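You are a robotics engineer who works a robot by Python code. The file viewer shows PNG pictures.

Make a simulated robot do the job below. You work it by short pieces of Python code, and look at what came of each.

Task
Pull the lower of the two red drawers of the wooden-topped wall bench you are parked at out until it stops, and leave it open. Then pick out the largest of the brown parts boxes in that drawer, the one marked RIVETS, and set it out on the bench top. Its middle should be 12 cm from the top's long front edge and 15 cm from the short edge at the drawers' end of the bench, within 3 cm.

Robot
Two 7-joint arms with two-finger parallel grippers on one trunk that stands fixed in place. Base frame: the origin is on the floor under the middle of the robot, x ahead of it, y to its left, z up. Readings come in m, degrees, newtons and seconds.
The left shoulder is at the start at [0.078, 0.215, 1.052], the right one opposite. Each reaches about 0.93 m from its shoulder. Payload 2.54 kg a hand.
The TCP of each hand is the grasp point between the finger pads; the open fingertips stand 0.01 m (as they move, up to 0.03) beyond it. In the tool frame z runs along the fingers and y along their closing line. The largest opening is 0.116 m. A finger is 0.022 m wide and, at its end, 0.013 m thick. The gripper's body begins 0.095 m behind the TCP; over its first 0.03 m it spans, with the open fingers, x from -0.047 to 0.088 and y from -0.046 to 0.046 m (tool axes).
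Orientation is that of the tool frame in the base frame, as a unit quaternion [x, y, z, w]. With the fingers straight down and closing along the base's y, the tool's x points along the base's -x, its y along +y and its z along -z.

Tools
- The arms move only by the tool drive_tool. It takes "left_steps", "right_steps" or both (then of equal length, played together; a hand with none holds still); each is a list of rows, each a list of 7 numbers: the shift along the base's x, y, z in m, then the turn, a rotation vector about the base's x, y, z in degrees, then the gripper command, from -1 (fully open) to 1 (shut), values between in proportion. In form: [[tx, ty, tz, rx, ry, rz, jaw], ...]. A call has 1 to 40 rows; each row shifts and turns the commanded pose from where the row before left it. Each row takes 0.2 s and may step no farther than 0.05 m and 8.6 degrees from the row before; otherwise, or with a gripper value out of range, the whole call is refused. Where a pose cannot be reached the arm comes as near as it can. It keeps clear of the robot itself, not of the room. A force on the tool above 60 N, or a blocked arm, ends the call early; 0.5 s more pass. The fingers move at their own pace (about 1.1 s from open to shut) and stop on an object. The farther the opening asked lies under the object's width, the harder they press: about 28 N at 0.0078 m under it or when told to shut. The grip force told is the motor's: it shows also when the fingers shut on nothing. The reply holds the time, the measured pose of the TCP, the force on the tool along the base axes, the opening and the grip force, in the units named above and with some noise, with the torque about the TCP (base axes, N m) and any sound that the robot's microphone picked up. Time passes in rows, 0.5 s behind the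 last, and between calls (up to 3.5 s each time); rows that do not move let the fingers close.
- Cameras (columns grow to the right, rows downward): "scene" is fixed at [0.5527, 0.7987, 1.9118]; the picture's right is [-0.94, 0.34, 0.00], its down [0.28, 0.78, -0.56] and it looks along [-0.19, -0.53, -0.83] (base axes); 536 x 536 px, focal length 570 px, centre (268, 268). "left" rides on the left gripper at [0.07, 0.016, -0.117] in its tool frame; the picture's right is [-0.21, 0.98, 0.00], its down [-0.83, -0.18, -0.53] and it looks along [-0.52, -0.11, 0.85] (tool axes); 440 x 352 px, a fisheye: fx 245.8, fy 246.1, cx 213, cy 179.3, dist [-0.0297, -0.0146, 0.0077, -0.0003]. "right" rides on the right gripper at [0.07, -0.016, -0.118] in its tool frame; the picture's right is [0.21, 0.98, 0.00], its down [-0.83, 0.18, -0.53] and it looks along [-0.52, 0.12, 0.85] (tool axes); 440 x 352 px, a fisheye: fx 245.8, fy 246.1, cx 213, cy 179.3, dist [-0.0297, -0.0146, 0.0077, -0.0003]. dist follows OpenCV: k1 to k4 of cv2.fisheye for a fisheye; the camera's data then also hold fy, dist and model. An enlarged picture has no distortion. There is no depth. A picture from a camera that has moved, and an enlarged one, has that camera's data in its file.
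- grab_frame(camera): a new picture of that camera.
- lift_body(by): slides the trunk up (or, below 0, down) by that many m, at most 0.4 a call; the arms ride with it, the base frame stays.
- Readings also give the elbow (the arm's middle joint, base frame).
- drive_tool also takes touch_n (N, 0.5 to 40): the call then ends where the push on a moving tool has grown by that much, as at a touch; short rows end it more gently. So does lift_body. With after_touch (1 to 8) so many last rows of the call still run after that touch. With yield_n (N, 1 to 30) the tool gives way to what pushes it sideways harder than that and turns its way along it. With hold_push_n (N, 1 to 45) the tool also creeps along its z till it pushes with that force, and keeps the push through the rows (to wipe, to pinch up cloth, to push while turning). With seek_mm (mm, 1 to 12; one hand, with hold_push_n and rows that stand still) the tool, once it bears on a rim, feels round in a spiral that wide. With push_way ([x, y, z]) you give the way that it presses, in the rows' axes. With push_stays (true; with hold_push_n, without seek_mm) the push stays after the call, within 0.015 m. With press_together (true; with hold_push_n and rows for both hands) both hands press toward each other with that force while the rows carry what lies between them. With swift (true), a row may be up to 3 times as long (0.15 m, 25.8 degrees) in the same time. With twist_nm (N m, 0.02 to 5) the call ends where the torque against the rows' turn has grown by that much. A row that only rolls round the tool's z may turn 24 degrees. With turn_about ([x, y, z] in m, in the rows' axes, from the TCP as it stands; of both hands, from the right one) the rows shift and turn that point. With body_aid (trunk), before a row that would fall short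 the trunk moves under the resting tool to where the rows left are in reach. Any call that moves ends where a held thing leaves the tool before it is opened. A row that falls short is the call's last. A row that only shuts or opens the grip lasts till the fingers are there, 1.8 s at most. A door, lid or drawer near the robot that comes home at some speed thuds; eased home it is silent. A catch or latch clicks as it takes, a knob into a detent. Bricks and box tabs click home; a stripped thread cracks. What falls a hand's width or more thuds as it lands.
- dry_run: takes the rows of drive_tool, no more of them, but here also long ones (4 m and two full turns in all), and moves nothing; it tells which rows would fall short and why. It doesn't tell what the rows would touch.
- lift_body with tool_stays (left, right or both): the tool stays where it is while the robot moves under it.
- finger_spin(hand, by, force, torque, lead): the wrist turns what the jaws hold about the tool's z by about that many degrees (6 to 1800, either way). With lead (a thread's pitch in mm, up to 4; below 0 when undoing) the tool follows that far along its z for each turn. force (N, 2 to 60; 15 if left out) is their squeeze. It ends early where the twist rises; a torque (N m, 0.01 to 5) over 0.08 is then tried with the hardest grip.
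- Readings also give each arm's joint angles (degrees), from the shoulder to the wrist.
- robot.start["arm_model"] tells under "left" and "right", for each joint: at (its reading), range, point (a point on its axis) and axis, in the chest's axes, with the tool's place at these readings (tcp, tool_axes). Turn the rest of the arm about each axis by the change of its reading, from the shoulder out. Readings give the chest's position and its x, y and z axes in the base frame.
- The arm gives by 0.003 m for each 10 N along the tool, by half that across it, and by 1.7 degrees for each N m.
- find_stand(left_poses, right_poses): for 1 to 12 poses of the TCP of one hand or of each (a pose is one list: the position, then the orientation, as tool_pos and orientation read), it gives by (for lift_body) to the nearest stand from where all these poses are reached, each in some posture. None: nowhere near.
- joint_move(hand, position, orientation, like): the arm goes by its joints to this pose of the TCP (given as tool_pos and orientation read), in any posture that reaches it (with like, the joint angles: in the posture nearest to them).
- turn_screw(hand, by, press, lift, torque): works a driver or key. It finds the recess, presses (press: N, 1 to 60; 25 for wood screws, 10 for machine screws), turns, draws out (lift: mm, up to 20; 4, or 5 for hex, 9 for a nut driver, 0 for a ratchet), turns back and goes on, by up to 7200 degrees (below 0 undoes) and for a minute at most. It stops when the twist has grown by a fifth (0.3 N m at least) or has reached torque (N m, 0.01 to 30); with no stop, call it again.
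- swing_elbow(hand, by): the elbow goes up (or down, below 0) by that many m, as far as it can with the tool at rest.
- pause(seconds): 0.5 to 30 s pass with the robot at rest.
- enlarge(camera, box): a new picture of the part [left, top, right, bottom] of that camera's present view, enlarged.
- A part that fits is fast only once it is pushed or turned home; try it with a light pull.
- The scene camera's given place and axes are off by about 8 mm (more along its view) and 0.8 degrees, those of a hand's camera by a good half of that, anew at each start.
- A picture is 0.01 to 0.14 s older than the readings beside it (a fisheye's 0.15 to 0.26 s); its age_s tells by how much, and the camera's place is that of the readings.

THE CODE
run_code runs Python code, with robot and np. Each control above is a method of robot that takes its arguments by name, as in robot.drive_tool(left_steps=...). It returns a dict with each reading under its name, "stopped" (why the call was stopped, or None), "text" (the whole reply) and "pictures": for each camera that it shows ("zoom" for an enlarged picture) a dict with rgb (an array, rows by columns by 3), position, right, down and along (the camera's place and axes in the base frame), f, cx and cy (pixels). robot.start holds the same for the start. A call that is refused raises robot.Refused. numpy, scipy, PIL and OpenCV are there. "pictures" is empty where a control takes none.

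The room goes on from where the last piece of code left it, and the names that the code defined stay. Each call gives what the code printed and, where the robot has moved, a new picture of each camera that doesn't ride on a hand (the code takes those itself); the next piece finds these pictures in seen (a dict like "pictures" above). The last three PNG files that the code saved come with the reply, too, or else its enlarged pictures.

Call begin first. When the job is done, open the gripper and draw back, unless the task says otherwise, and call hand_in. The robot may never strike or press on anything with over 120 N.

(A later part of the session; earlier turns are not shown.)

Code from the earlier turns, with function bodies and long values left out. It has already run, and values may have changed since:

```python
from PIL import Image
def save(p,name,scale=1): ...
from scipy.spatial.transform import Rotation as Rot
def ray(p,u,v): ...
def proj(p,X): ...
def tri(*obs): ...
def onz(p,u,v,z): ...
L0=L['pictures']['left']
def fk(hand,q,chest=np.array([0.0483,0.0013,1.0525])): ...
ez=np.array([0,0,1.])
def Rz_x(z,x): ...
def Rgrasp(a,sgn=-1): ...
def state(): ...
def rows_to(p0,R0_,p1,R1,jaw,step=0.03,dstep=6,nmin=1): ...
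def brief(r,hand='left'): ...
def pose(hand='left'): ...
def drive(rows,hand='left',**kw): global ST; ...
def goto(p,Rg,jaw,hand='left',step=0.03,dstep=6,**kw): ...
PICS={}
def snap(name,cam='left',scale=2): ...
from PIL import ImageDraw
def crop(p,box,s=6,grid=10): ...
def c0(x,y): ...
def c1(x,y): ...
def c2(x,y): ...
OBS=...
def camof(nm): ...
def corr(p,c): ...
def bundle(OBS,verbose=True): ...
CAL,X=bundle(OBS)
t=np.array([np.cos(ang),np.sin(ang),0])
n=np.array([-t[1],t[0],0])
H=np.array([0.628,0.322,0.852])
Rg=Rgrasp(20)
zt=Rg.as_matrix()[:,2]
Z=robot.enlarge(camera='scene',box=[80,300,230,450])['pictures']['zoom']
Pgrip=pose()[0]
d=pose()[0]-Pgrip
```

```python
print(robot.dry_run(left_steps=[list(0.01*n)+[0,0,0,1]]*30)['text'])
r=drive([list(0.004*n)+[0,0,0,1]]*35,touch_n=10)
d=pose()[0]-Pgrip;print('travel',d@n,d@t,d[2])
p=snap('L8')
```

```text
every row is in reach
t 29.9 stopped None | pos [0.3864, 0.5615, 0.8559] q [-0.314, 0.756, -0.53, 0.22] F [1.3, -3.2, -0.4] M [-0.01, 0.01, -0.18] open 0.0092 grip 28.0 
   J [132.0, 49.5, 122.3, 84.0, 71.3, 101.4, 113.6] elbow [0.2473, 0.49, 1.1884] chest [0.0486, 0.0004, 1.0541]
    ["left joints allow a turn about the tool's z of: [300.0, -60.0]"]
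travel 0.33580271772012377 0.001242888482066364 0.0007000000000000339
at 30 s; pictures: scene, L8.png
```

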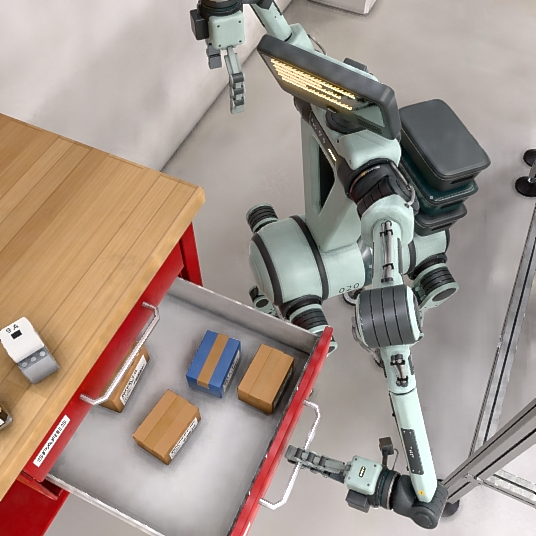

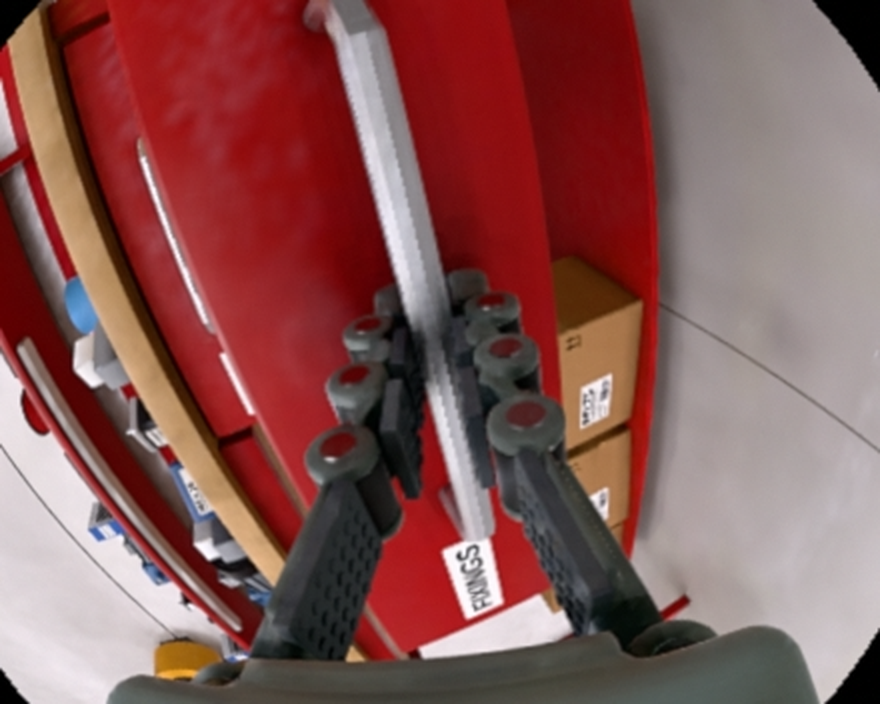

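```python
r=drive([list(0.003*n)+[0,0,0,1]]*30,touch_n=9)
d=pose()[0]-Pgrip;print('travel',d@n,d@t,d[2])
p=snap('L9')
```

```text
t 36.3 stopped None | pos [0.3227, 0.6262, 0.8549] q [-0.314, 0.756, -0.53, 0.22] F [1.4, -2.0, 0.5] M [-0.05, 0.09, -0.18] open 0.0092 grip 28.0 
   J [143.0, 61.7, 115.0, 70.7, 60.9, 104.3, 118.6] elbow [0.1732, 0.5291, 1.1637] chest [0.0485, -0.0, 1.0513]
    ["left joints allow a turn about the tool's z of: [290.0, -50.0]"]
travel 0.4265922070221448 0.0022669159612982814 -0.00029999999999996696
at 36 s; pictures: scene, L9.png
```

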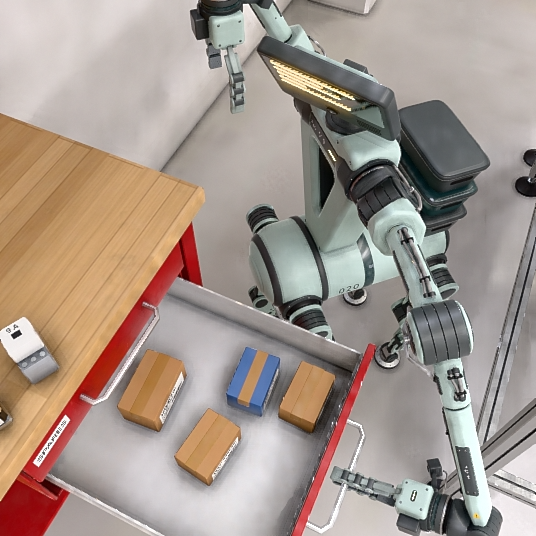

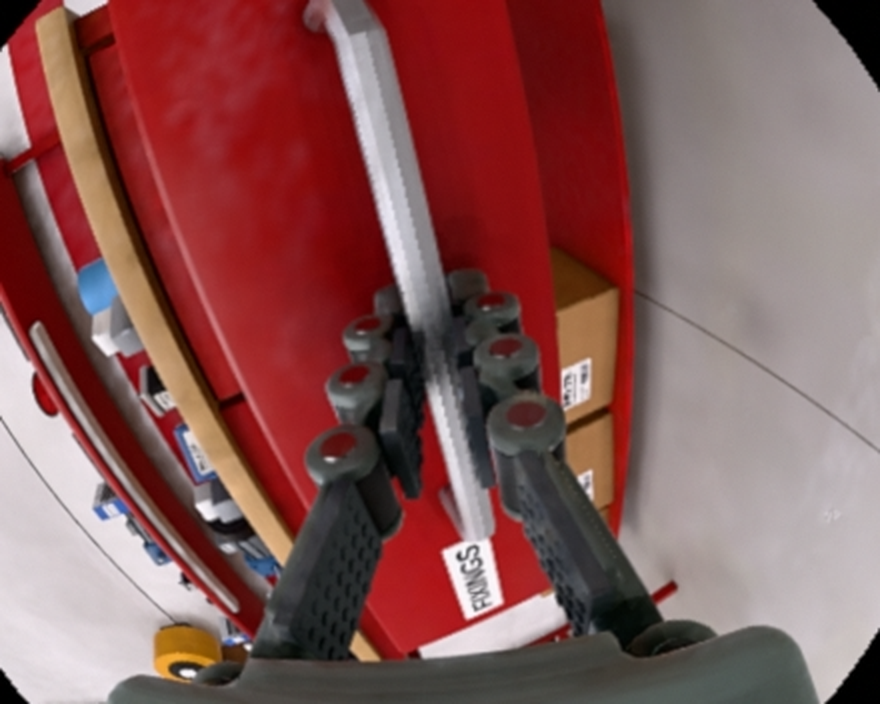

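```python
dr=robot.dry_run(left_steps=[list(0.01*n)+[0,0,0,1]]*16);print(dr['text'])
r=drive([list(0.003*n)+[0,0,0,1]]*20,touch_n=9)
d=pose()[0]-Pgrip;print('travel',d@n,d@t,d[2])
p=snap('L10')
```

```text
left hand would fall short: row 13, 14, 15, 16 (row 13: joint 1, 6 at its end (1 is at the shoulder); short by 0.005 m and 0.0 degrees; no clear posture reaches the last pose from here; it does with the tool turned by [10.0, 5.0, 10.0] degrees about the base axes; with body_aid the robot looks for a place from which the rows are in reach)
t 39.3 stopped stopped in row 13 (left hand): the force on the tool changed by as much as was asked; the commanded pose now lies on the row's line, as far along as the tool got | pos [0.3015, 0.6457, 0.8546] q [-0.314, 0.756, -0.53, 0.22] F [1.6, -4.5, 0.4] M [0.04, -0.03, 0.01] open 0.0092 grip 27.7 
   J [142.8, 65.1, 112.9, 65.0, 60.9, 107.8, 119.7] elbow [0.162, 0.5387, 1.1514] chest [0.0486, -0.0001, 1.0513]
    ["left joints allow a turn about the tool's z of: [300.0, -50.0]", "stopped in row 13 (left hand): the force on the tool changed by as much as was asked; the commanded pose now lies on the row's line, as far along as the tool got"]
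travel 0.4553754737310092 0.0011653000725322718 -0.0005999999999999339
at 39 s; pictures: scene, L10.png
```

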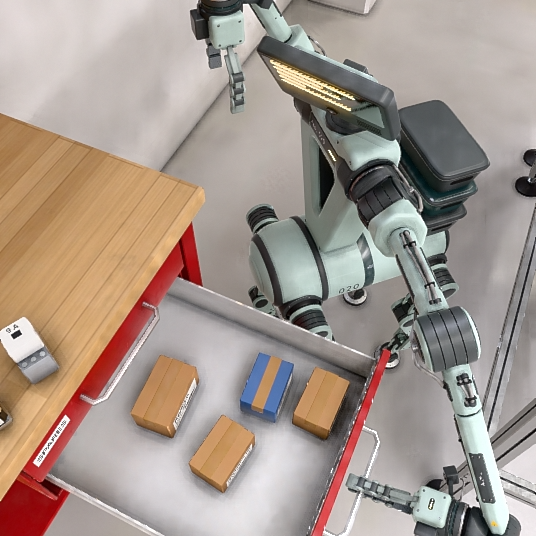

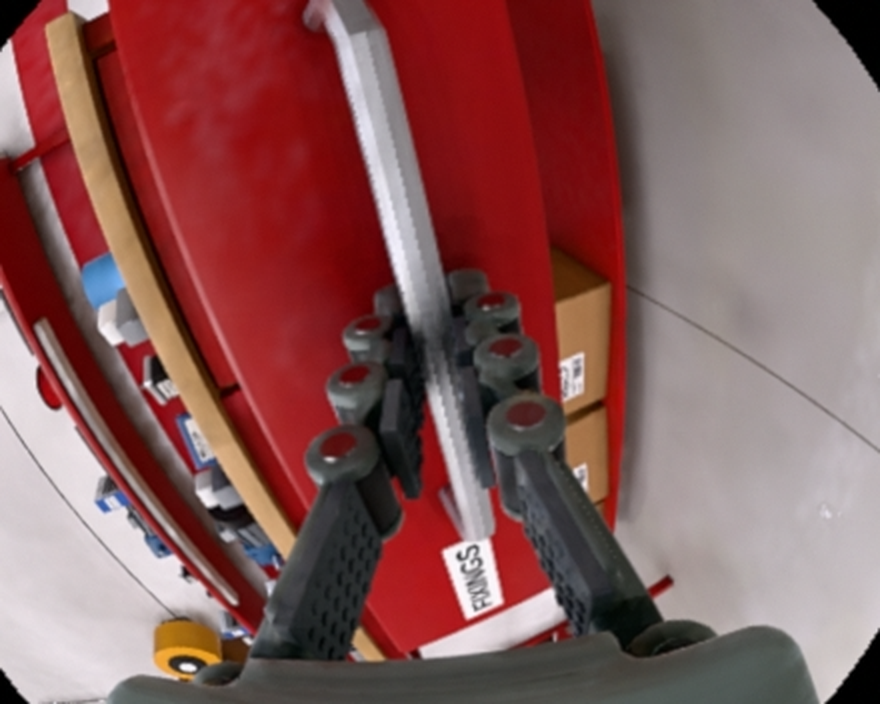

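```python
r=drive([list(0.001*n)+[0,0,0,1]]*14,touch_n=12)
d=pose()[0]-Pgrip;print('travel',d@n,d@t,d[2],'Fn',np.array(r['left_contact_force'])@n)
for nm,b in (('a',[120,345,210,445]),('b',[175,405,270,500]),('c',[230,340,360,450])):
    Z=robot.enlarge(camera='scene',box=b)['pictures']['zoom'];save(Z,nm+'.png');PICS['Z1'+nm]=Z
```

```text
t 41.1 stopped stopped in row 7 (left hand): the force on the tool changed by as much as was asked; the commanded pose now lies on the row's line, as far along as the tool got | pos [0.3015, 0.6457, 0.8546] q [-0.314, 0.756, -0.53, 0.22] F [3.1, -4.5, 2.7] M [0.03, 0.05, 0.02] open 0.0092 grip 27.8 
   J [142.7, 65.1, 113.0, 64.9, 61.0, 107.8, 119.7] elbow [0.162, 0.5387, 1.1514] chest [0.0486, -0.0003, 1.0514]
    ["left joints allow a turn about the tool's z of: [300.0, -50.0]", "stopped in row 7 (left hand): the force on the tool changed by as much as was asked; the commanded pose now lies on the row's line, as far along as the tool got"]
travel 0.4553754737310092 0.0011653000725322718 -0.0005999999999999339 Fn -5.370523228099391
at 41 s; pictures: scene, a.png, b.png, c.png
```

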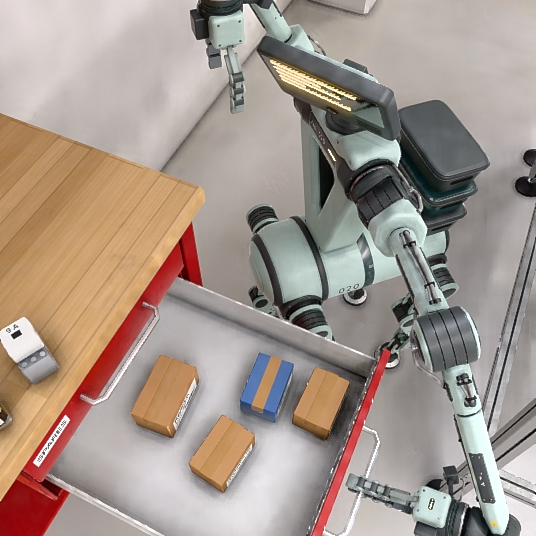

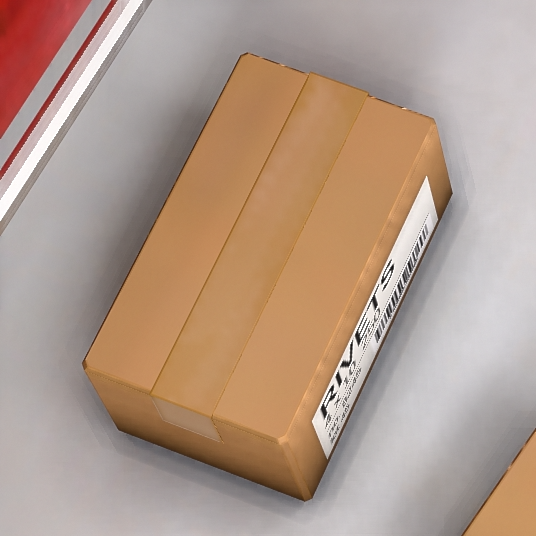

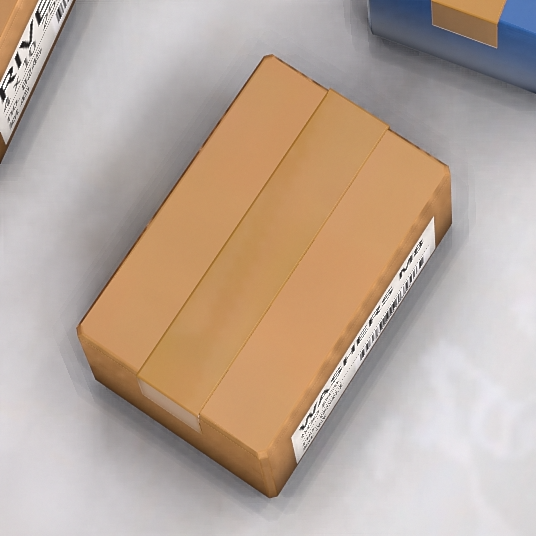

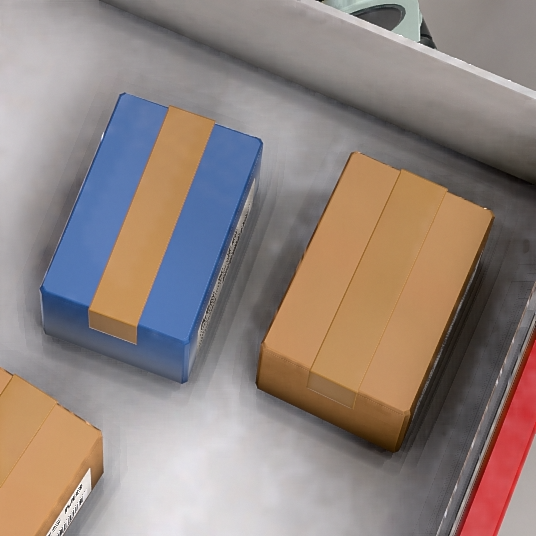

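```python
drive([list(-0.0006*n)+[0,0,0,1]]+[[0,0,0,0,0,0,0.1]]*4)
p1=pose()[0]
rows=[list((0.06*n+0.022*ez)/6)+[0,0,0,0.1]]*6+[[0,0,0.02,0,0,0,0.1]]*7
print(robot.dry_run(left_steps=rows)['text'])
drive(rows[:6],touch_n=8)
p=snap('L11')
SC=lambda p:corr(p,CAL['scene'])
Zr=SC(PICS['Z1a'])
for z in (0.85,0.86):
    c=[onz(Zr,u,v,z) for u,v in ((244,54),(435,118),(284,445),(83,366))]
    print(z,np.mean(c,0),[np.linalg.norm(c[i]-c[(i+1)%4]).round(4) for i in range(4)],np.degrees(np.arctan2(*(c[3]-c[0]+c[2]-c[1])[1::-1])),np.mean(c,0)@t,np.mean(c,0)@n)
for z in (0.79,0.80,0.81):
    print(z,[onz(Zr,u,v,z) for u,v in ((454,195),(309,502),(120,431))])
print(c)
```

```text
t 42.8 stopped None | pos [0.3034, 0.6479, 0.8559] q [-0.314, 0.757, -0.53, 0.219] F [-1.1, 0.3, 0.1] M [0.0, 0.01, 0.01] open 0.0519 grip 0.0 
   J [142.7, 65.0, 113.0, 65.0, 61.1, 107.7, 119.7] elbow [0.161, 0.5405, 1.1505] chest [0.0486, 0.0003, 1.0513]
    ["left joints allow a turn about the tool's z of: [300.0, -50.0]"]
left hand would fall short: row 11, 12, 13 (row 11: joint 1, 6 at its end (1 is at the shoulder); short by 0.011 m and 0.0 degrees; another posture of the arm reaches the last pose; with body_aid the robot looks for a place from which the rows are in reach)
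t 45.9 stopped None | pos [0.2601, 0.6894, 0.8766] q [-0.314, 0.757, -0.53, 0.219] F [-0.3, 0.5, 0.4] M [0.02, 0.03, -0.02] open 0.0519 grip 0.1 
   J [148.2, 71.4, 105.2, 51.7, 60.9, 115.4, 124.9] elbow [0.1353, 0.5523, 1.1276] chest [0.0482, 0.0003, 1.0528]
    ["left joints allow a turn about the tool's z of: [300.0, -40.0]"]
0.85 [0.595 0.346 0.85 ] [np.float64(0.0788), np.float64(0.1322), np.float64(0.0799), np.float64(0.1299)] 50.022102571833244 0.6648077407050942 -0.17839372701959855
0.86 [0.5946 0.3503 0.86  ] [np.float64(0.0781), np.float64(0.131), np.float64(0.0792), np.float64(0.1287)] 50.022102571833194 0.6675937270040699 -0.1750868125096332
0.79 [array([0.5226, 0.3272, 0.79  ]), array([0.6065, 0.4246, 0.79  ]), array([0.6661, 0.3749, 0.79  ])]
0.8 [array([0.5229, 0.3314, 0.8   ]), array([0.6061, 0.428 , 0.8   ]), array([0.6652, 0.3787, 0.8   ])]
0.81 [array([0.5231, 0.3357, 0.81  ]), array([0.6056, 0.4314, 0.81  ]), array([0.6642, 0.3825, 0.81  ])]
[array([0.5832, 0.2759, 0.86  ]), array([0.5227, 0.3253, 0.86  ]), array([0.6064, 0.426 , 0.86  ]), array([0.6663, 0.3742, 0.86  ])]
at 46 s; pictures: scene, L11.png
```

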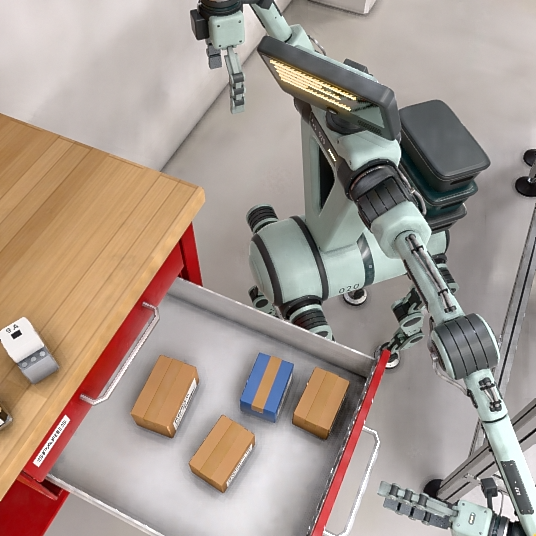

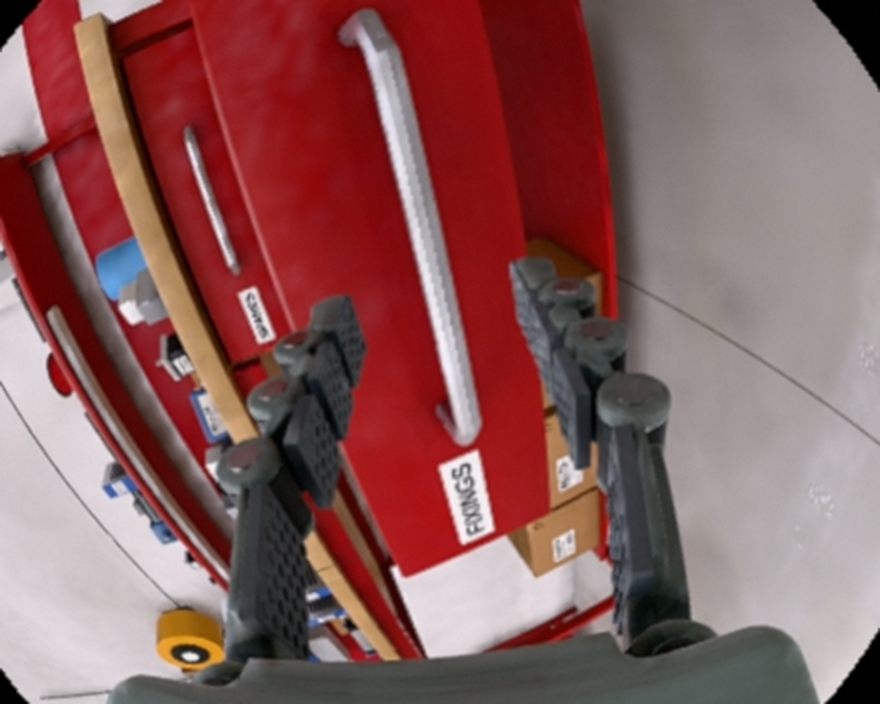

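```python
def P(tt,nn,z):return tt*t+nn*n+z*ez
def tn(p):return np.array([p@t,p@n,p[2]])
p0,R0_=pose();print(tn(p0))
W=[(P(0.67,0.285,0.99),Rgrasp(45)),(P(0.66,0.12,1.04),Rgrasp(60))]
rows=[];pp,RR=p0,R0_
for w in W: rows+=rows_to(pp,RR,w[0],w[1],-1 if w is not W[0] else 0.1,0.02,4);pp,RR=w
print(len(rows),robot.dry_run(left_steps=rows)['text'])
```

```text
[0.6725 0.3012 0.8766]
16 every row is in reach
at 46 s; pictures: scene
```

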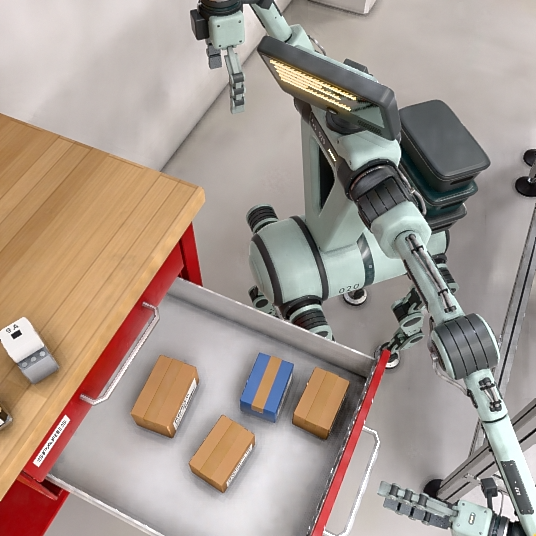

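```python
drive(rows)
ST=robot.pause(seconds=0.5);snap('L12')
goto(P(0.67,-0.05,1.0),Rgrasp(68),-1,step=0.02,dstep=4)
ST=robot.pause(seconds=0.5);snap('L13')
```

```text
t 49.5 stopped None | pos [0.3803, 0.5528, 1.0404] q [-0.373, 0.891, -0.238, 0.1] F [0.1, 0.0, 0.3] M [-0.01, 0.0, -0.02] open 0.1157 grip 0.1 
   J [141.0, 11.0, 97.7, 91.3, 58.9, 97.6, 132.5] elbow [0.2953, 0.3006, 1.3116] chest [0.0481, -0.0006, 1.0513]
    ["left joints allow a turn about the tool's z of: [320.0, -40.0]"]
t 52.2 stopped None | pos [0.5063, 0.4396, 1.0003] q [-0.379, 0.906, -0.178, 0.07] F [0.6, 0.1, -0.7] M [0.0, -0.01, 0.03] open 0.1157 grip 0.2 
   J [130.7, -8.6, 108.2, 95.1, 68.8, 90.1, 147.9] elbow [0.3466, 0.1839, 1.2715] chest [0.0483, -0.0006, 1.0515]
    ["left joints allow a turn about the tool's z of: [350.0, -20.0]"]
at 53 s; pictures: scene, L12.png, L13.png
```

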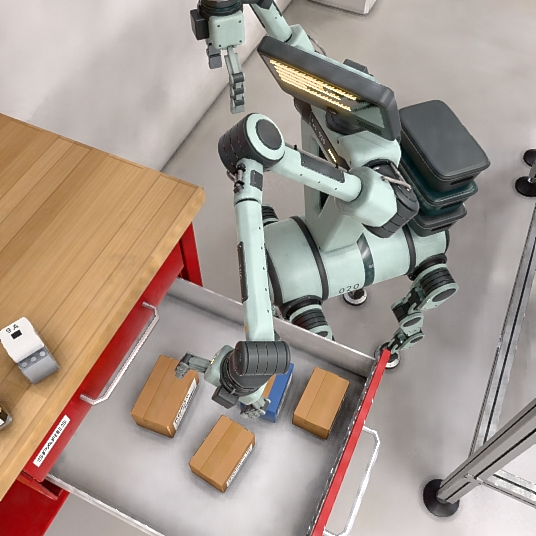

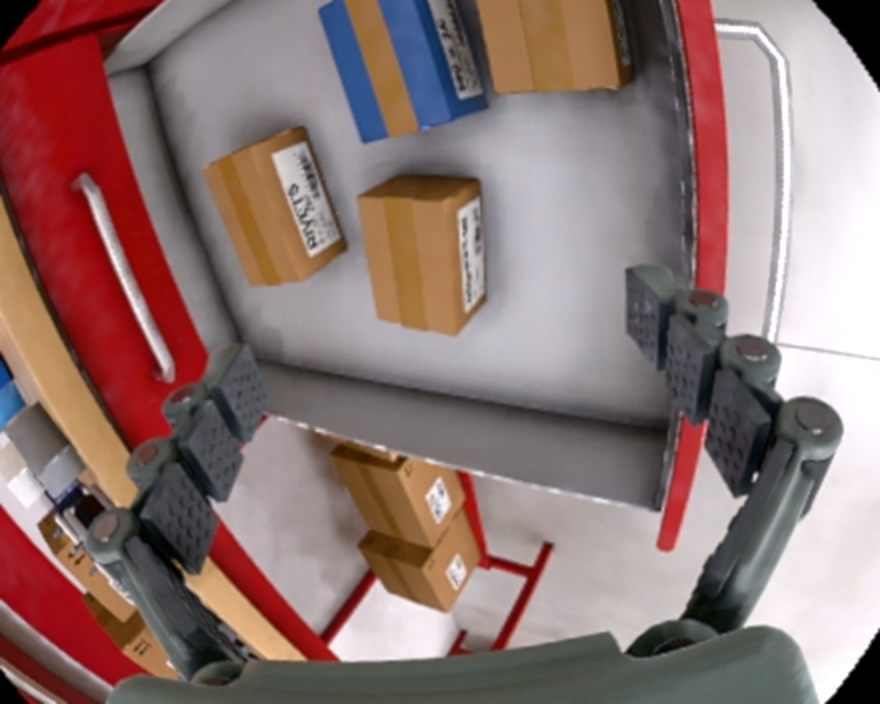

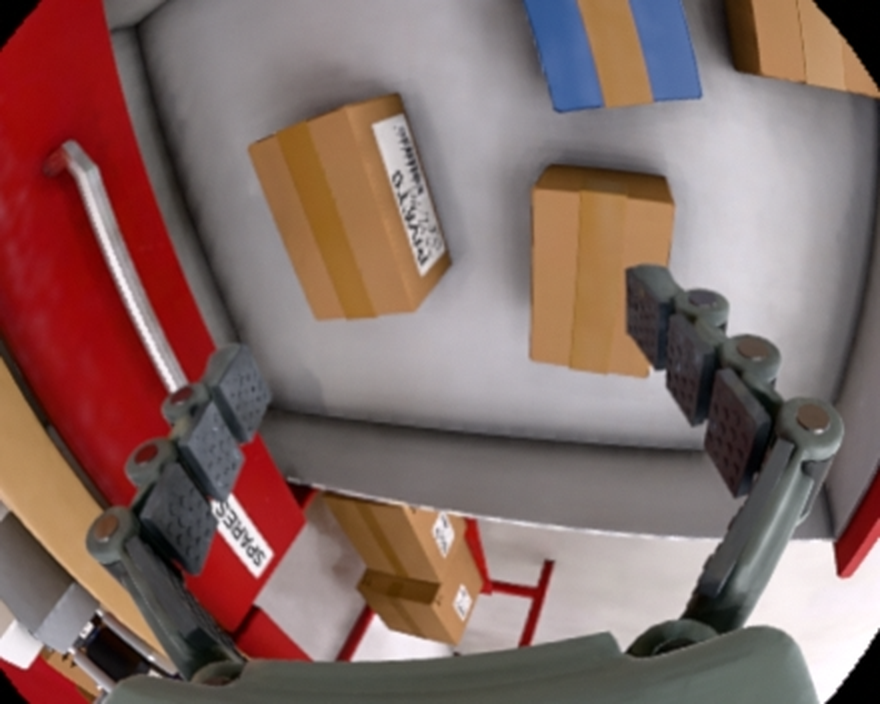

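```python
crop(PICS['L12'],(90,50,260,180),5).save('a.png')
crop(PICS['L13'],(110,35,350,200),4).save('b.png')
```

```text
at 53 s; pictures: a.png, b.png
```

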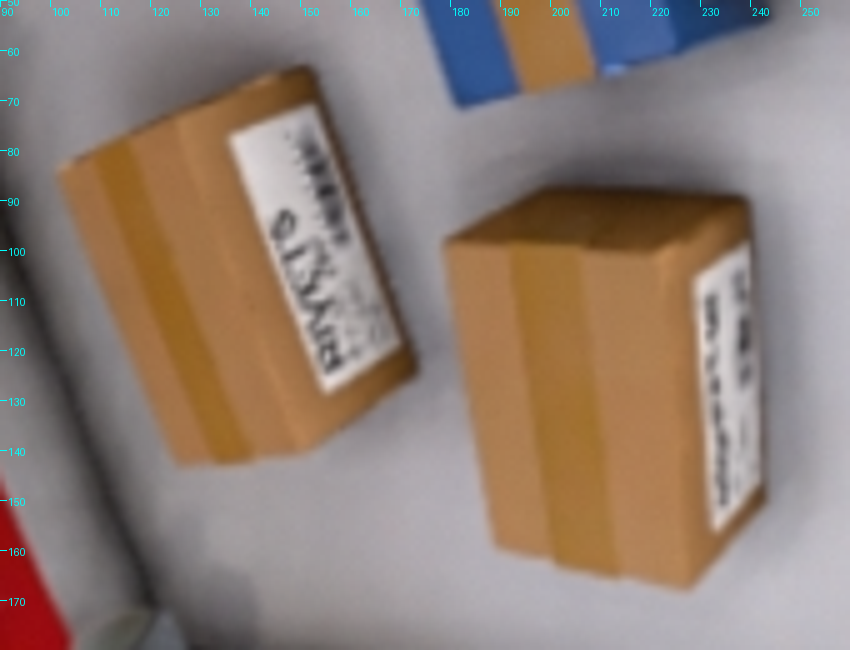

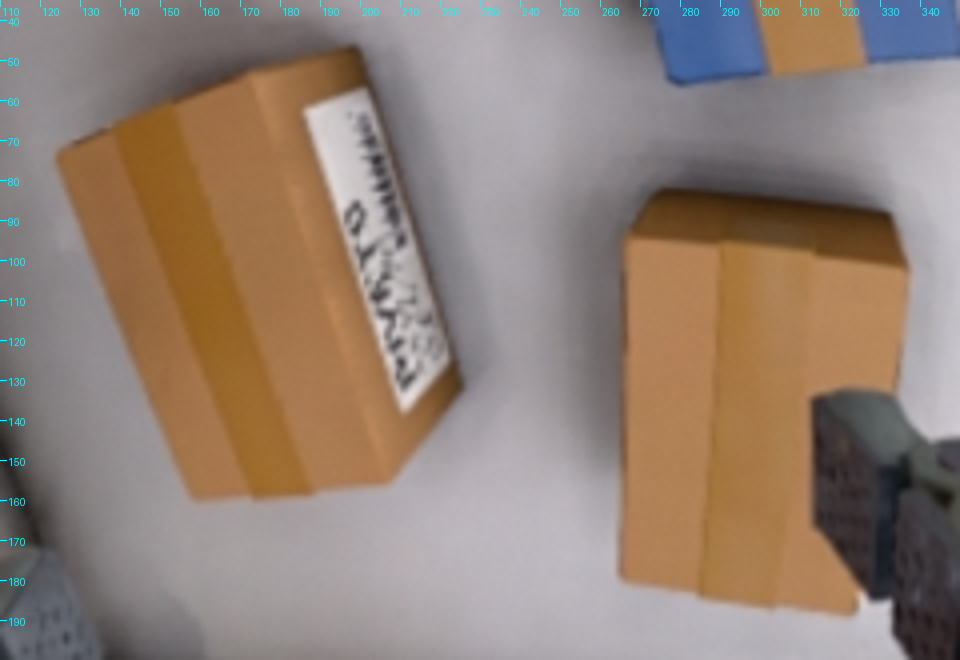

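```python
def d0(x,y):return ('L12',90+x/5,50+y/5)
def d1(x,y):return ('L13',110+x/4,35+y/4)
OBS.update({
'rNB':[d0(57,170),d1(56,152),('Z1a',244,54)],
'rNF':[d0(180,120),d1(252,74),('Z1a',435,118)],
'rFF':[d0(303,453),d1(389,484),('Z1a',284,445)],
'rFB':[d0(177,466),d1(194,500),('Z1a',83,366)],
'rNFb':[d0(310,66),d1(357,46),('Z1a',454,195)],
'rFFb':[d0(420,375),d1(465,388),('Z1a',309,502)],
'rl1':[d0(229,137),d1(304,109),('Z1a',427,176)],
'rl2':[d0(327,394),d1(405,414),('Z1a',312,421)],
'wNB':[d0(443,241),d1(624,236),('Z1b',268,54)],
'wNF':[d0(665,252),d1(909,270),('Z1b',449,168)],
'wFF':[d0(689,590),d1(857,615),('Z1b',264,456)],
'wFB':[d0(496,547),d1(620,578),('Z1b',77,329)],
'upN':[('L12',39,92),('L13',26,83),('L0',142.5,220),('L1',110.5,52),('Z0',288,73)],
})
CAL,X=bundle(OBS)
c=[X[k] for k in ('rNB','rNF','rFF','rFB')];BC=np.mean(c,0)
print(tn(BC),[np.linalg.norm(c[i]-c[(i+1)%4]).round(4) for i in range(4)],np.degrees(np.arctan2(*(c[3]-c[0]+c[2]-c[1])[1::-1])))
c=[X[k] for k in ('wNB','wNF','wFF','wFB')]
print(tn(np.mean(c,0)),[np.linalg.norm(c[i]-c[(i+1)%4]).round(4) for i in range(4)])
Z=robot.enlarge(camera='scene',box=[160,310,300,450])['pictures']['zoom'];save(Z,'z.png')
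```

```text
rms 0.5103952987622565
left [-0.0016  0.0004  0.0003] [-0.2603 -0.0515 -0.0016]
right [ 0.0009  0.0003 -0.0002] [-0.0214  0.0679  0.0049]
scene [ 0.0018  0.0023 -0.0151] [-0.4884  0.4807 -0.1419]
fixNT [0.7528 0.3941 0.8669] t,n: 0.8101 -0.2565 [1.0, 0.6, 0.6, 2.1]
fixNB [0.7525 0.395  0.84  ] t,n: 0.8105 -0.2556 [0.5, 0.3, 0.1, 0.8]
fixFT [0.8132 0.4564 0.8671] t,n: 0.8969 -0.2554 [0.3, 0.2, 0.3, 0.0]
fixFB [0.8141 0.457  0.8402] t,n: 0.8979 -0.2556 [0.5, 0.3, 0.3, 1.1]
spNT [0.753  0.3949 0.9966] t,n: 0.8108 -0.2560 [1.5, 0.3, 0.3, 0.8]
spNB [0.7529 0.3948 0.9701] t,n: 0.8106 -0.2560 [0.3, 0.1, 0.1, 1.0]
spFT [0.8141 0.4564 0.997 ] t,n: 0.8975 -0.2561 [0.6, 0.3, 0.4, 1.1]
spFB [0.8144 0.4569 0.9709] t,n: 0.8980 -0.2560 [1.1, 0.3, 0.2, 0.7]
lpN [0.5825 0.2257 0.8556] t,n: 0.5706 -0.2543 [0.3, 0.2, 0.2, 1.0]
lpF [0.7249 0.368  0.854 ] t,n: 0.7719 -0.2550 [0.6, 0.4, 0.5, 0.5]
lbN [0.5675 0.2616 0.8517] t,n: 0.5855 -0.2184 [0.5, 1.0, 0.4, 2.3]
lbF [0.6875 0.3826 0.8531] t,n: 0.7560 -0.2183 [0.9, 0.5, 0.4, 0.1]
drFB [0.8253 0.4646 0.7903] t,n: 0.9112 -0.2583 [1.2, 0.4, 0.4, 1.3]
corner [0.4159 0.086  1.0999] t,n: 0.3540 -0.2345 [0.4, 3.9, 0.1]
rNB [0.5816 0.2792 0.8688] t,n: 0.6080 -0.2159 [0.2, 0.2, 2.0]
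rNF [0.5231 0.3299 0.8676] t,n: 0.6027 -0.1388 [1.2, 0.3, 5.0]
rFF [0.6056 0.4283 0.8702] t,n: 0.7307 -0.1280 [0.3, 0.2, 3.6]
rFB [0.6648 0.3776 0.8697] t,n: 0.7364 -0.2057 [0.1, 0.1, 0.8]
rNFb [0.5221 0.3305 0.8017] t,n: 0.6024 -0.1376 [0.1, 0.2, 3.0]
rFFb [0.6051 0.4285 0.8014] t,n: 0.7304 -0.1274 [0.4, 0.3, 1.1]
rl1 [0.5305 0.3424 0.8513] t,n: 0.6167 -0.1352 [0.1, 0.1, 0.8]
rl2 [0.5946 0.4186 0.8516] t,n: 0.7160 -0.1269 [0.1, 0.1, 2.1]
wNB [0.5017 0.4362 0.859 ] t,n: 0.6630 -0.0486 [0.2, 0.1, 1.7]
wNF [0.4564 0.4952 0.8594] t,n: 0.6730 0.0251 [1.1, 0.7, 5.9]
wFF [0.5409 0.5604 0.8613] t,n: 0.7788 0.0111 [0.4, 0.3, 3.8]
wFB [0.5873 0.5022 0.8591] t,n: 0.7702 -0.0629 [0.2, 0.1, 2.0]
upN [0.5835 0.2232 0.9826] t,n: 0.5695 -0.2568 [1.3, 0.2, 0.7, 1.4, 1.2]
[ 0.6694 -0.1721  0.8691] [np.float64(0.0773), np.float64(0.1285), np.float64(0.0779), np.float64(0.1289)] 49.89248120699854
[ 0.7212 -0.0188  0.8597] [np.float64(0.0744), np.float64(0.1067), np.float64(0.0745), np.float64(0.1081)]
at 53 s; pictures: z.png
```

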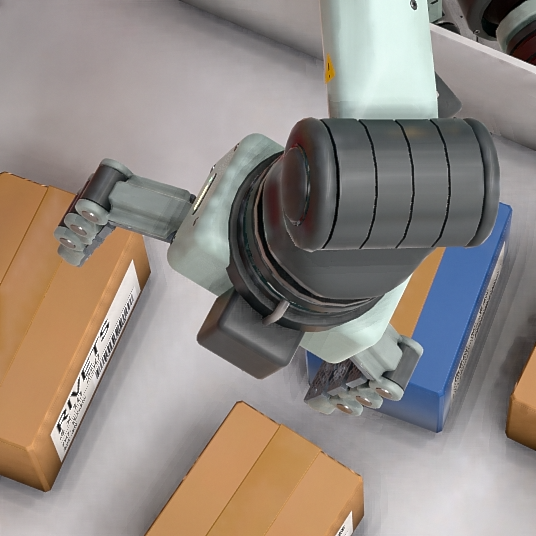

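```python
camT={'position':np.array([0.07,0.016,-0.117]),'f':245.8,'fy':246.1,'cx':213.0,'cy':179.3,'dist':L0['dist'],'model':'fisheye'}
Rt0=Rot.from_quat(robot.start['left_orientation'])
for k in ('right','down','along'):camT[k]=Rt0.inv().apply(L0[k])
camT['position']=Rt0.inv().apply(L0['position']-np.array(robot.start['left_tool_pos']));print(camT['position'])
camT=corr(camT,CAL['left'])
camM=dict(camT)
for k in ('position','right','down','along'):camM[k]=camT[k]*np.array([1,-1,1])
for nm,a,b in (('open pin1',(703,298),(183,393)),('pin2',(752,348),(147,452)),('pin3',(812,416),(105,527)),('tip in near',(627,270),(246,345)),('tip in far',(627,330),(271,396)),
  ('52 pin1',(568,286),(294,343)),('pin2',(598,329),(270,391)),('pin3',(634,391),(243,456)),('tip',(511,263),(349,296)),
  ('9 pin1',(493,301),(368,326)),('pin2',(508,345),(355,374)),('pin3',(526,411),(337,447))):
    print(nm,tri((camT,a[0]/2,a[1]/2),(camM,b[0]/2,b[1]/2)))
crop(PICS['L13'],(30,120,440,352),2,20).save('a.png')
```

```text
[ 0.0698  0.0169 -0.1174]
open pin1 (array([-0.0037,  0.0876,  0.0066]), array([0.0005, 0.0005]))
pin2 (array([-0.0028,  0.087 , -0.0248]), array([0.0004, 0.0004]))
pin3 (array([-0.0007,  0.0854, -0.0564]), array([0., 0.]))
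tip in near (array([-0.0046,  0.0716,  0.0355]), array([0.0001, 0.0001]))
tip in far (array([-0.0298,  0.0713,  0.036 ]), array([0., 0.]))
52 pin1 (array([-0.0002,  0.0458,  0.0208]), array([0.0005, 0.0005]))
pin2 (array([-0.0012,  0.0476, -0.0052]), array([0.0001, 0.0001]))
pin3 (array([-0.0019,  0.0482, -0.0325]), array([0.0002, 0.0002]))
tip (array([-0.0035,  0.0321,  0.0564]), array([0.0001, 0.0001]))
9 pin1 (array([-0.0044,  0.0216,  0.0292]), array([0.0001, 0.0001]))
pin2 (array([-0.0042,  0.0225,  0.0003]), array([0.0001, 0.0001]))
pin3 (array([-0.0021,  0.0224, -0.0327]), array([0.0005, 0.0005]))
at 53 s; pictures: a.png
```

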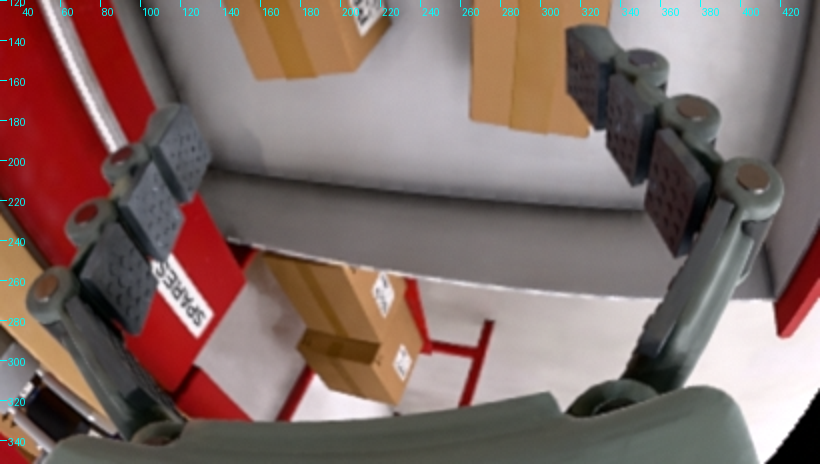

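```python
def outline(op):
    h=op/2;dz=np.interp(op,[0.01,0.052,0.08,0.1,0.116],[0.02,0.018,0.012,0.006,0])
    half=[(h,0.01+dz),(h+0.013,0.01+dz),(h+0.021,-0.012+dz),(h+0.021,-0.074+dz),(0.047,-0.097),(0.05,-0.125),(0.05,-0.18),(0.06,-0.19),(0.06,-0.28),(0,-0.28),(0,-0.095),(0.02,-0.095),(h,-0.06+dz),(h,0.01+dz)]
    pts=[]
    for a,b in zip(half[:-1],half[1:]):pts+=list(np.linspace(a,b,25))
    pts=np.array(pts);return np.r_[pts,pts*[-1,1]]
def world2(op,nn,z,tilt):
    a=np.radians(tilt);o=outline(op);return np.c_[nn+o[:,0]*np.cos(a)-o[:,1]*np.sin(a),z-o[:,0]*np.sin(a)-o[:,1]*np.cos(a)]
def drect(Pn,n0,n1,z0,z1):
    dx=np.maximum(n0-Pn[:,0],Pn[:,0]-n1);dz=np.maximum(z0-Pn[:,1],Pn[:,1]-z1)
    return (np.hypot(np.maximum(dx,0),np.maximum(dz,0))+np.minimum(np.maximum(dx,dz),0)).min()
def clear(op,nn,z,tilt):
    Wp=world2(op,nn,z,tilt)
    return np.array([np.hypot(Wp[:,0]+0.218,Wp[:,1]-0.983).min()-0.007,drect(Wp,-0.5,-0.256,0.918,1.06),drect(Wp,-0.6,-0.2345,1.055,1.10),drect(Wp,-0.2125,-0.1325,0.80,0.869),drect(Wp,-0.056,0.02,0.8,0.86),Wp[:,1].min()-0.801])*1000
way=[(-0.05,1.0,22),(-0.125,0.935,20),(-0.160,0.897,18),(-0.166,0.872,12),(-0.169,0.843,7)]
print('handle face top rivets washers floor (mm)')
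for a,b in zip(way[:-1],way[1:]):
    for s in np.linspace(0,1,5)[1:]:
        w=np.array(a)*(1-s)+np.array(b)*s;print(w,clear(0.104,*w).round(0))
def Rbox(tilt,yaw=49.9):
    y=np.radians(yaw);tb=np.array([np.cos(y),np.sin(y),0]);nb=np.array([-tb[1],tb[0],0]);a=np.radians(tilt)
    return Rz_x(-nb*np.sin(a)-ez*np.cos(a),-tb)
JO=1-2*0.104/0.116;print(JO)
WP=[(P(0.6694-0.082*(w[0]+0.172),w[0],w[1]),Rbox(w[2])) for w in way]
rows=[];pp,RR=pose()
for w in WP[1:]: rows+=rows_to(pp,RR,w[0],w[1],JO,0.02,4);pp,RR=w
print(robot.dry_run(left_steps=rows)['text'])
```

```text
handle face top rivets washers floor (mm)
[-0.0688  0.9838 21.5   ] [ 77. 121. 107. 121.  86. 145.]
[-0.0875  0.9675 21.    ] [ 58. 103.  96. 104.  71. 130.]
[-0.1062  0.9513 20.5   ] [ 39.  84.  83.  86.  55. 114.]
[-0.125  0.935 20.   ] [24. 65. 71. 62. 41. 98.]
[-0.1338  0.9255 19.5   ] [19. 56. 68. 50. 37. 89.]
[-0.1425  0.916  19.    ] [13. 47. 67. 38. 36. 80.]
[-0.1512  0.9065 18.5   ] [ 8. 38. 70. 27. 37. 71.]
[-0.16   0.897 18.   ] [ 2. 29. 70. 17. 39. 62.]
[-0.1615  0.8907 16.5   ] [ 1. 27. 67. 17. 38. 57.]
[-0.163   0.8845 15.    ] [ 5. 26. 63. 16. 37. 53.]
[-0.1645  0.8782 13.5   ] [ 9. 25. 56.  9. 37. 48.]
[-0.166  0.872 12.   ] [13. 25. 49.  7. 37. 43.]
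[-0.1668  0.8648 10.75  ] [17. 25. 44.  6. 37. 37.]
[-0.1675  0.8575  9.5   ] [14. 24. 39.  6. 37. 31.]
[-0.1683  0.8502  8.25  ] [11. 24. 35.  6. 37. 26.]
[-0.169  0.843  7.   ] [ 9. 22. 31.  6. 37. 20.]
-0.7931034482758619
every row is in reach
at 53 s; pictures: scene
```

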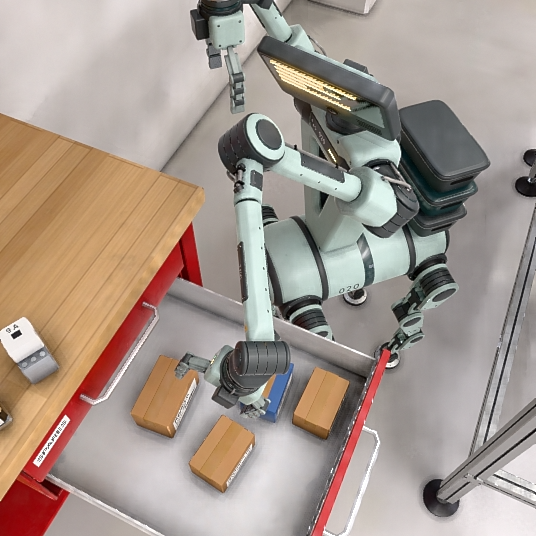

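```python
way=[(-0.05,1.0,22),(-0.11,0.925,22),(-0.138,0.885,22),(-0.163,0.874,20),(-0.168,0.858,15),(-0.169,0.843,9)]
print('handle face top rivets washers floor (mm)')
for a,b in zip(way[:-1],way[1:]):
    for s in np.linspace(0,1,5)[1:]:
        w=np.array(a)*(1-s)+np.array(b)*s;print(w,clear(0.106,*w).round(0))
JO=1-2*0.106/0.116
WP=[(P(0.6694-0.082*(w[0]+0.172),w[0],w[1]),Rbox(w[2])) for w in way]
rows=[];pp,RR=pose()
for w in WP[1:]: rows+=rows_to(pp,RR,w[0],w[1],JO,0.02,4);pp,RR=w
print(robot.dry_run(left_steps=rows)['text'])
goto(*WP[1],JO,step=0.015,dstep=3,touch_n=5)
ST=robot.pause(seconds=0.5);snap('L14')
```

```text
handle face top rivets washers floor (mm)
[-0.065   0.9812 22.    ] [ 80. 125. 111. 120.  84. 143.]
[-0.08    0.9625 22.    ] [ 65. 110. 104. 101.  65. 124.]
[-0.095   0.9438 22.    ] [ 51.  95.  97.  82.  46. 105.]
[-0.11   0.925 22.   ] [41. 80. 90. 63. 28. 87.]
[-0.117  0.915 22.   ] [38. 73. 89. 53. 18. 77.]
[-0.124  0.905 22.   ] [35. 66. 89. 43. 14. 67.]
[-0.131  0.895 22.   ] [33. 59. 91. 33. 12. 57.]
[-0.138  0.885 22.   ] [30. 52. 94. 23. 11. 47.]
[-0.1443  0.8823 21.5   ] [25. 46. 93. 20. 16. 44.]
[-0.1505  0.8795 21.    ] [19. 40. 91. 17. 21. 42.]
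[-0.1568  0.8767 20.5   ] [15. 34. 85. 13. 26. 40.]
[-0.163  0.874 20.   ] [13. 28. 79. 11. 31. 38.]
[-0.1643  0.87   18.75  ] [16. 28. 75.  8. 32. 35.]
[-0.1655  0.866  17.5   ] [19. 28. 69.  7. 32. 32.]
[-0.1668  0.862  16.25  ] [22. 27. 63.  7. 33. 29.]
[-0.168  0.858 15.   ] [24. 27. 58.  7. 34. 27.]
[-0.1683  0.8542 13.5   ] [22. 26. 52.  7. 34. 24.]
[-0.1685  0.8505 12.    ] [19. 26. 47.  6. 34. 22.]
[-0.1688  0.8468 10.5   ] [16. 25. 43.  6. 34. 20.]
[-0.169  0.843  9.   ] [13. 24. 38.  6. 35. 18.]
every row is in reach
t 56.9 stopped None | pos [0.5467, 0.3942, 0.9245] q [-0.414, 0.89, -0.172, 0.082] F [-0.7, 0.0, -0.2] M [0.04, -0.03, -0.04] open 0.106 grip 0.0 
   J [124.5, -14.7, 114.9, 100.1, 78.6, 81.3, 152.3] elbow [0.3632, 0.1436, 1.2379] chest [0.0483, -0.0007, 1.0508]
    ["left joints allow a turn about the tool's z of: [340.0, -20.0]"]
at 57 s; pictures: scene, L14.png
```

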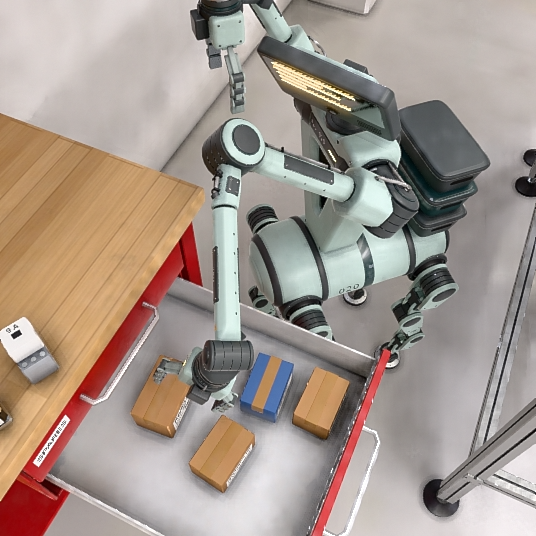

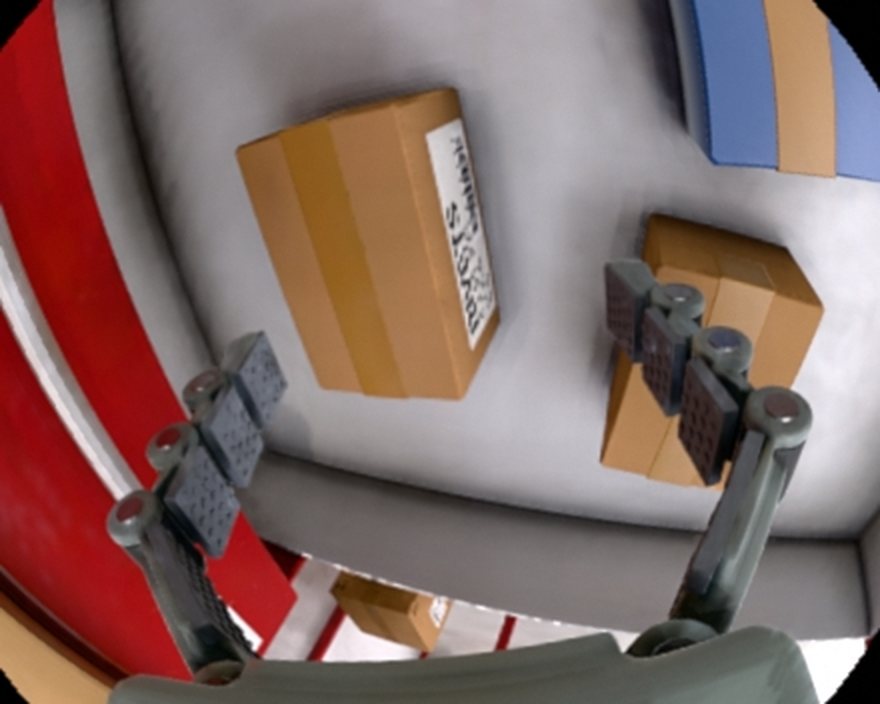

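```python
ST=robot.swing_elbow(hand='left',by=0.04);brief(ST)
def links(r=None,hand='left'):
    r=r or ST
    tcp,Rt,pts=fk(hand,r[hand+'_joint angles'],np.array(r['chest position']));print('tnz elbow',tn(pts[3]),'wrist',tn(pts[5]),'tcp',tn(np.array(r[hand+'_tool_pos'])))
links()
```

```text
t 58.2 stopped None | pos [0.5468, 0.3944, 0.9244] q [-0.414, 0.89, -0.172, 0.082] F [0.6, -0.2, 0.9] M [0.0, -0.01, 0.02] open 0.106 grip 0.0 
   J [133.7, -9.4, 125.9, 100.0, 69.2, 71.1, 155.4] elbow [0.3368, 0.1719, 1.2838] chest [0.0482, -0.0, 1.0494]
tnz elbow [ 0.3614 -0.1173  1.2813] wrist [ 0.6573 -0.0226  1.142 ] tcp [ 0.6651 -0.1101  0.9244]
at 58 s; pictures: scene
```

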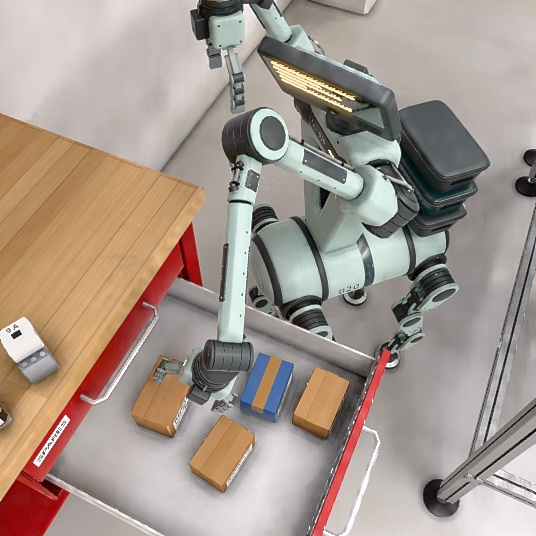

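```python
r=goto(*WP[2],JO,step=0.01,dstep=3,touch_n=4);links()
if not r['stopped']:
    r=goto(*WP[3],JO,step=0.006,dstep=2,touch_n=4);links()
ST=robot.pause(seconds=0.5);p=snap('L15')
def mark(name,pts,scale=2):
    pc=corr(PICS[name],CAL[camof(name)]);im=Image.open(name+'.png');d=ImageDraw.Draw(im)
    for Pk in pts:
        u,v=proj(pc,Pk)*scale;d.ellipse([u-3,v-3,u+3,v+3],outline='cyan')
    im.save(name+'.png')
mark('L15',[X[k] for k in ('rNB','rNF','rFF','rFB','rNFb','rFFb')])
Z=robot.enlarge(camera='scene',box=[90,300,240,450])['pictures']['zoom'];save(Z,'z.png')
```

```text
t 60.7 stopped None | pos [0.5676, 0.376, 0.8855] q [-0.415, 0.889, -0.175, 0.079] F [-0.2, 0.3, 0.2] M [-0.01, -0.01, 0.03] open 0.106 grip 0.1 
   J [129.6, -9.6, 129.8, 98.9, 73.1, 67.3, 155.8] elbow [0.3529, 0.1733, 1.2624] chest [0.0492, 0.0002, 1.0519]
    ["left joints allow a turn about the tool's z of: [330.0, -10.0]"]
tnz elbow [ 0.3723 -0.1309  1.2637] wrist [ 0.6618 -0.0503  1.1035] tcp [ 0.6667 -0.1378  0.8855]
t 62.3 stopped None | pos [0.5856, 0.3585, 0.8746] q [-0.416, 0.892, -0.157, 0.073] F [-0.7, 0.4, 0.3] M [-0.04, -0.05, -0.02] open 0.106 grip 0.1 
   J [127.0, -12.2, 130.7, 96.2, 73.4, 66.3, 160.0] elbow [0.3602, 0.1566, 1.2498] chest [0.0491, 0.0001, 1.0519]
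    ["left joints allow a turn about the tool's z of: [340.0, -10.0]"]
tnz elbow [ 0.3662 -0.1475  1.2493] wrist [ 0.663  -0.0837  1.095 ] tcp [ 0.667  -0.1629  0.8746]
at 63 s; pictures: scene, L15.png, z.png
```

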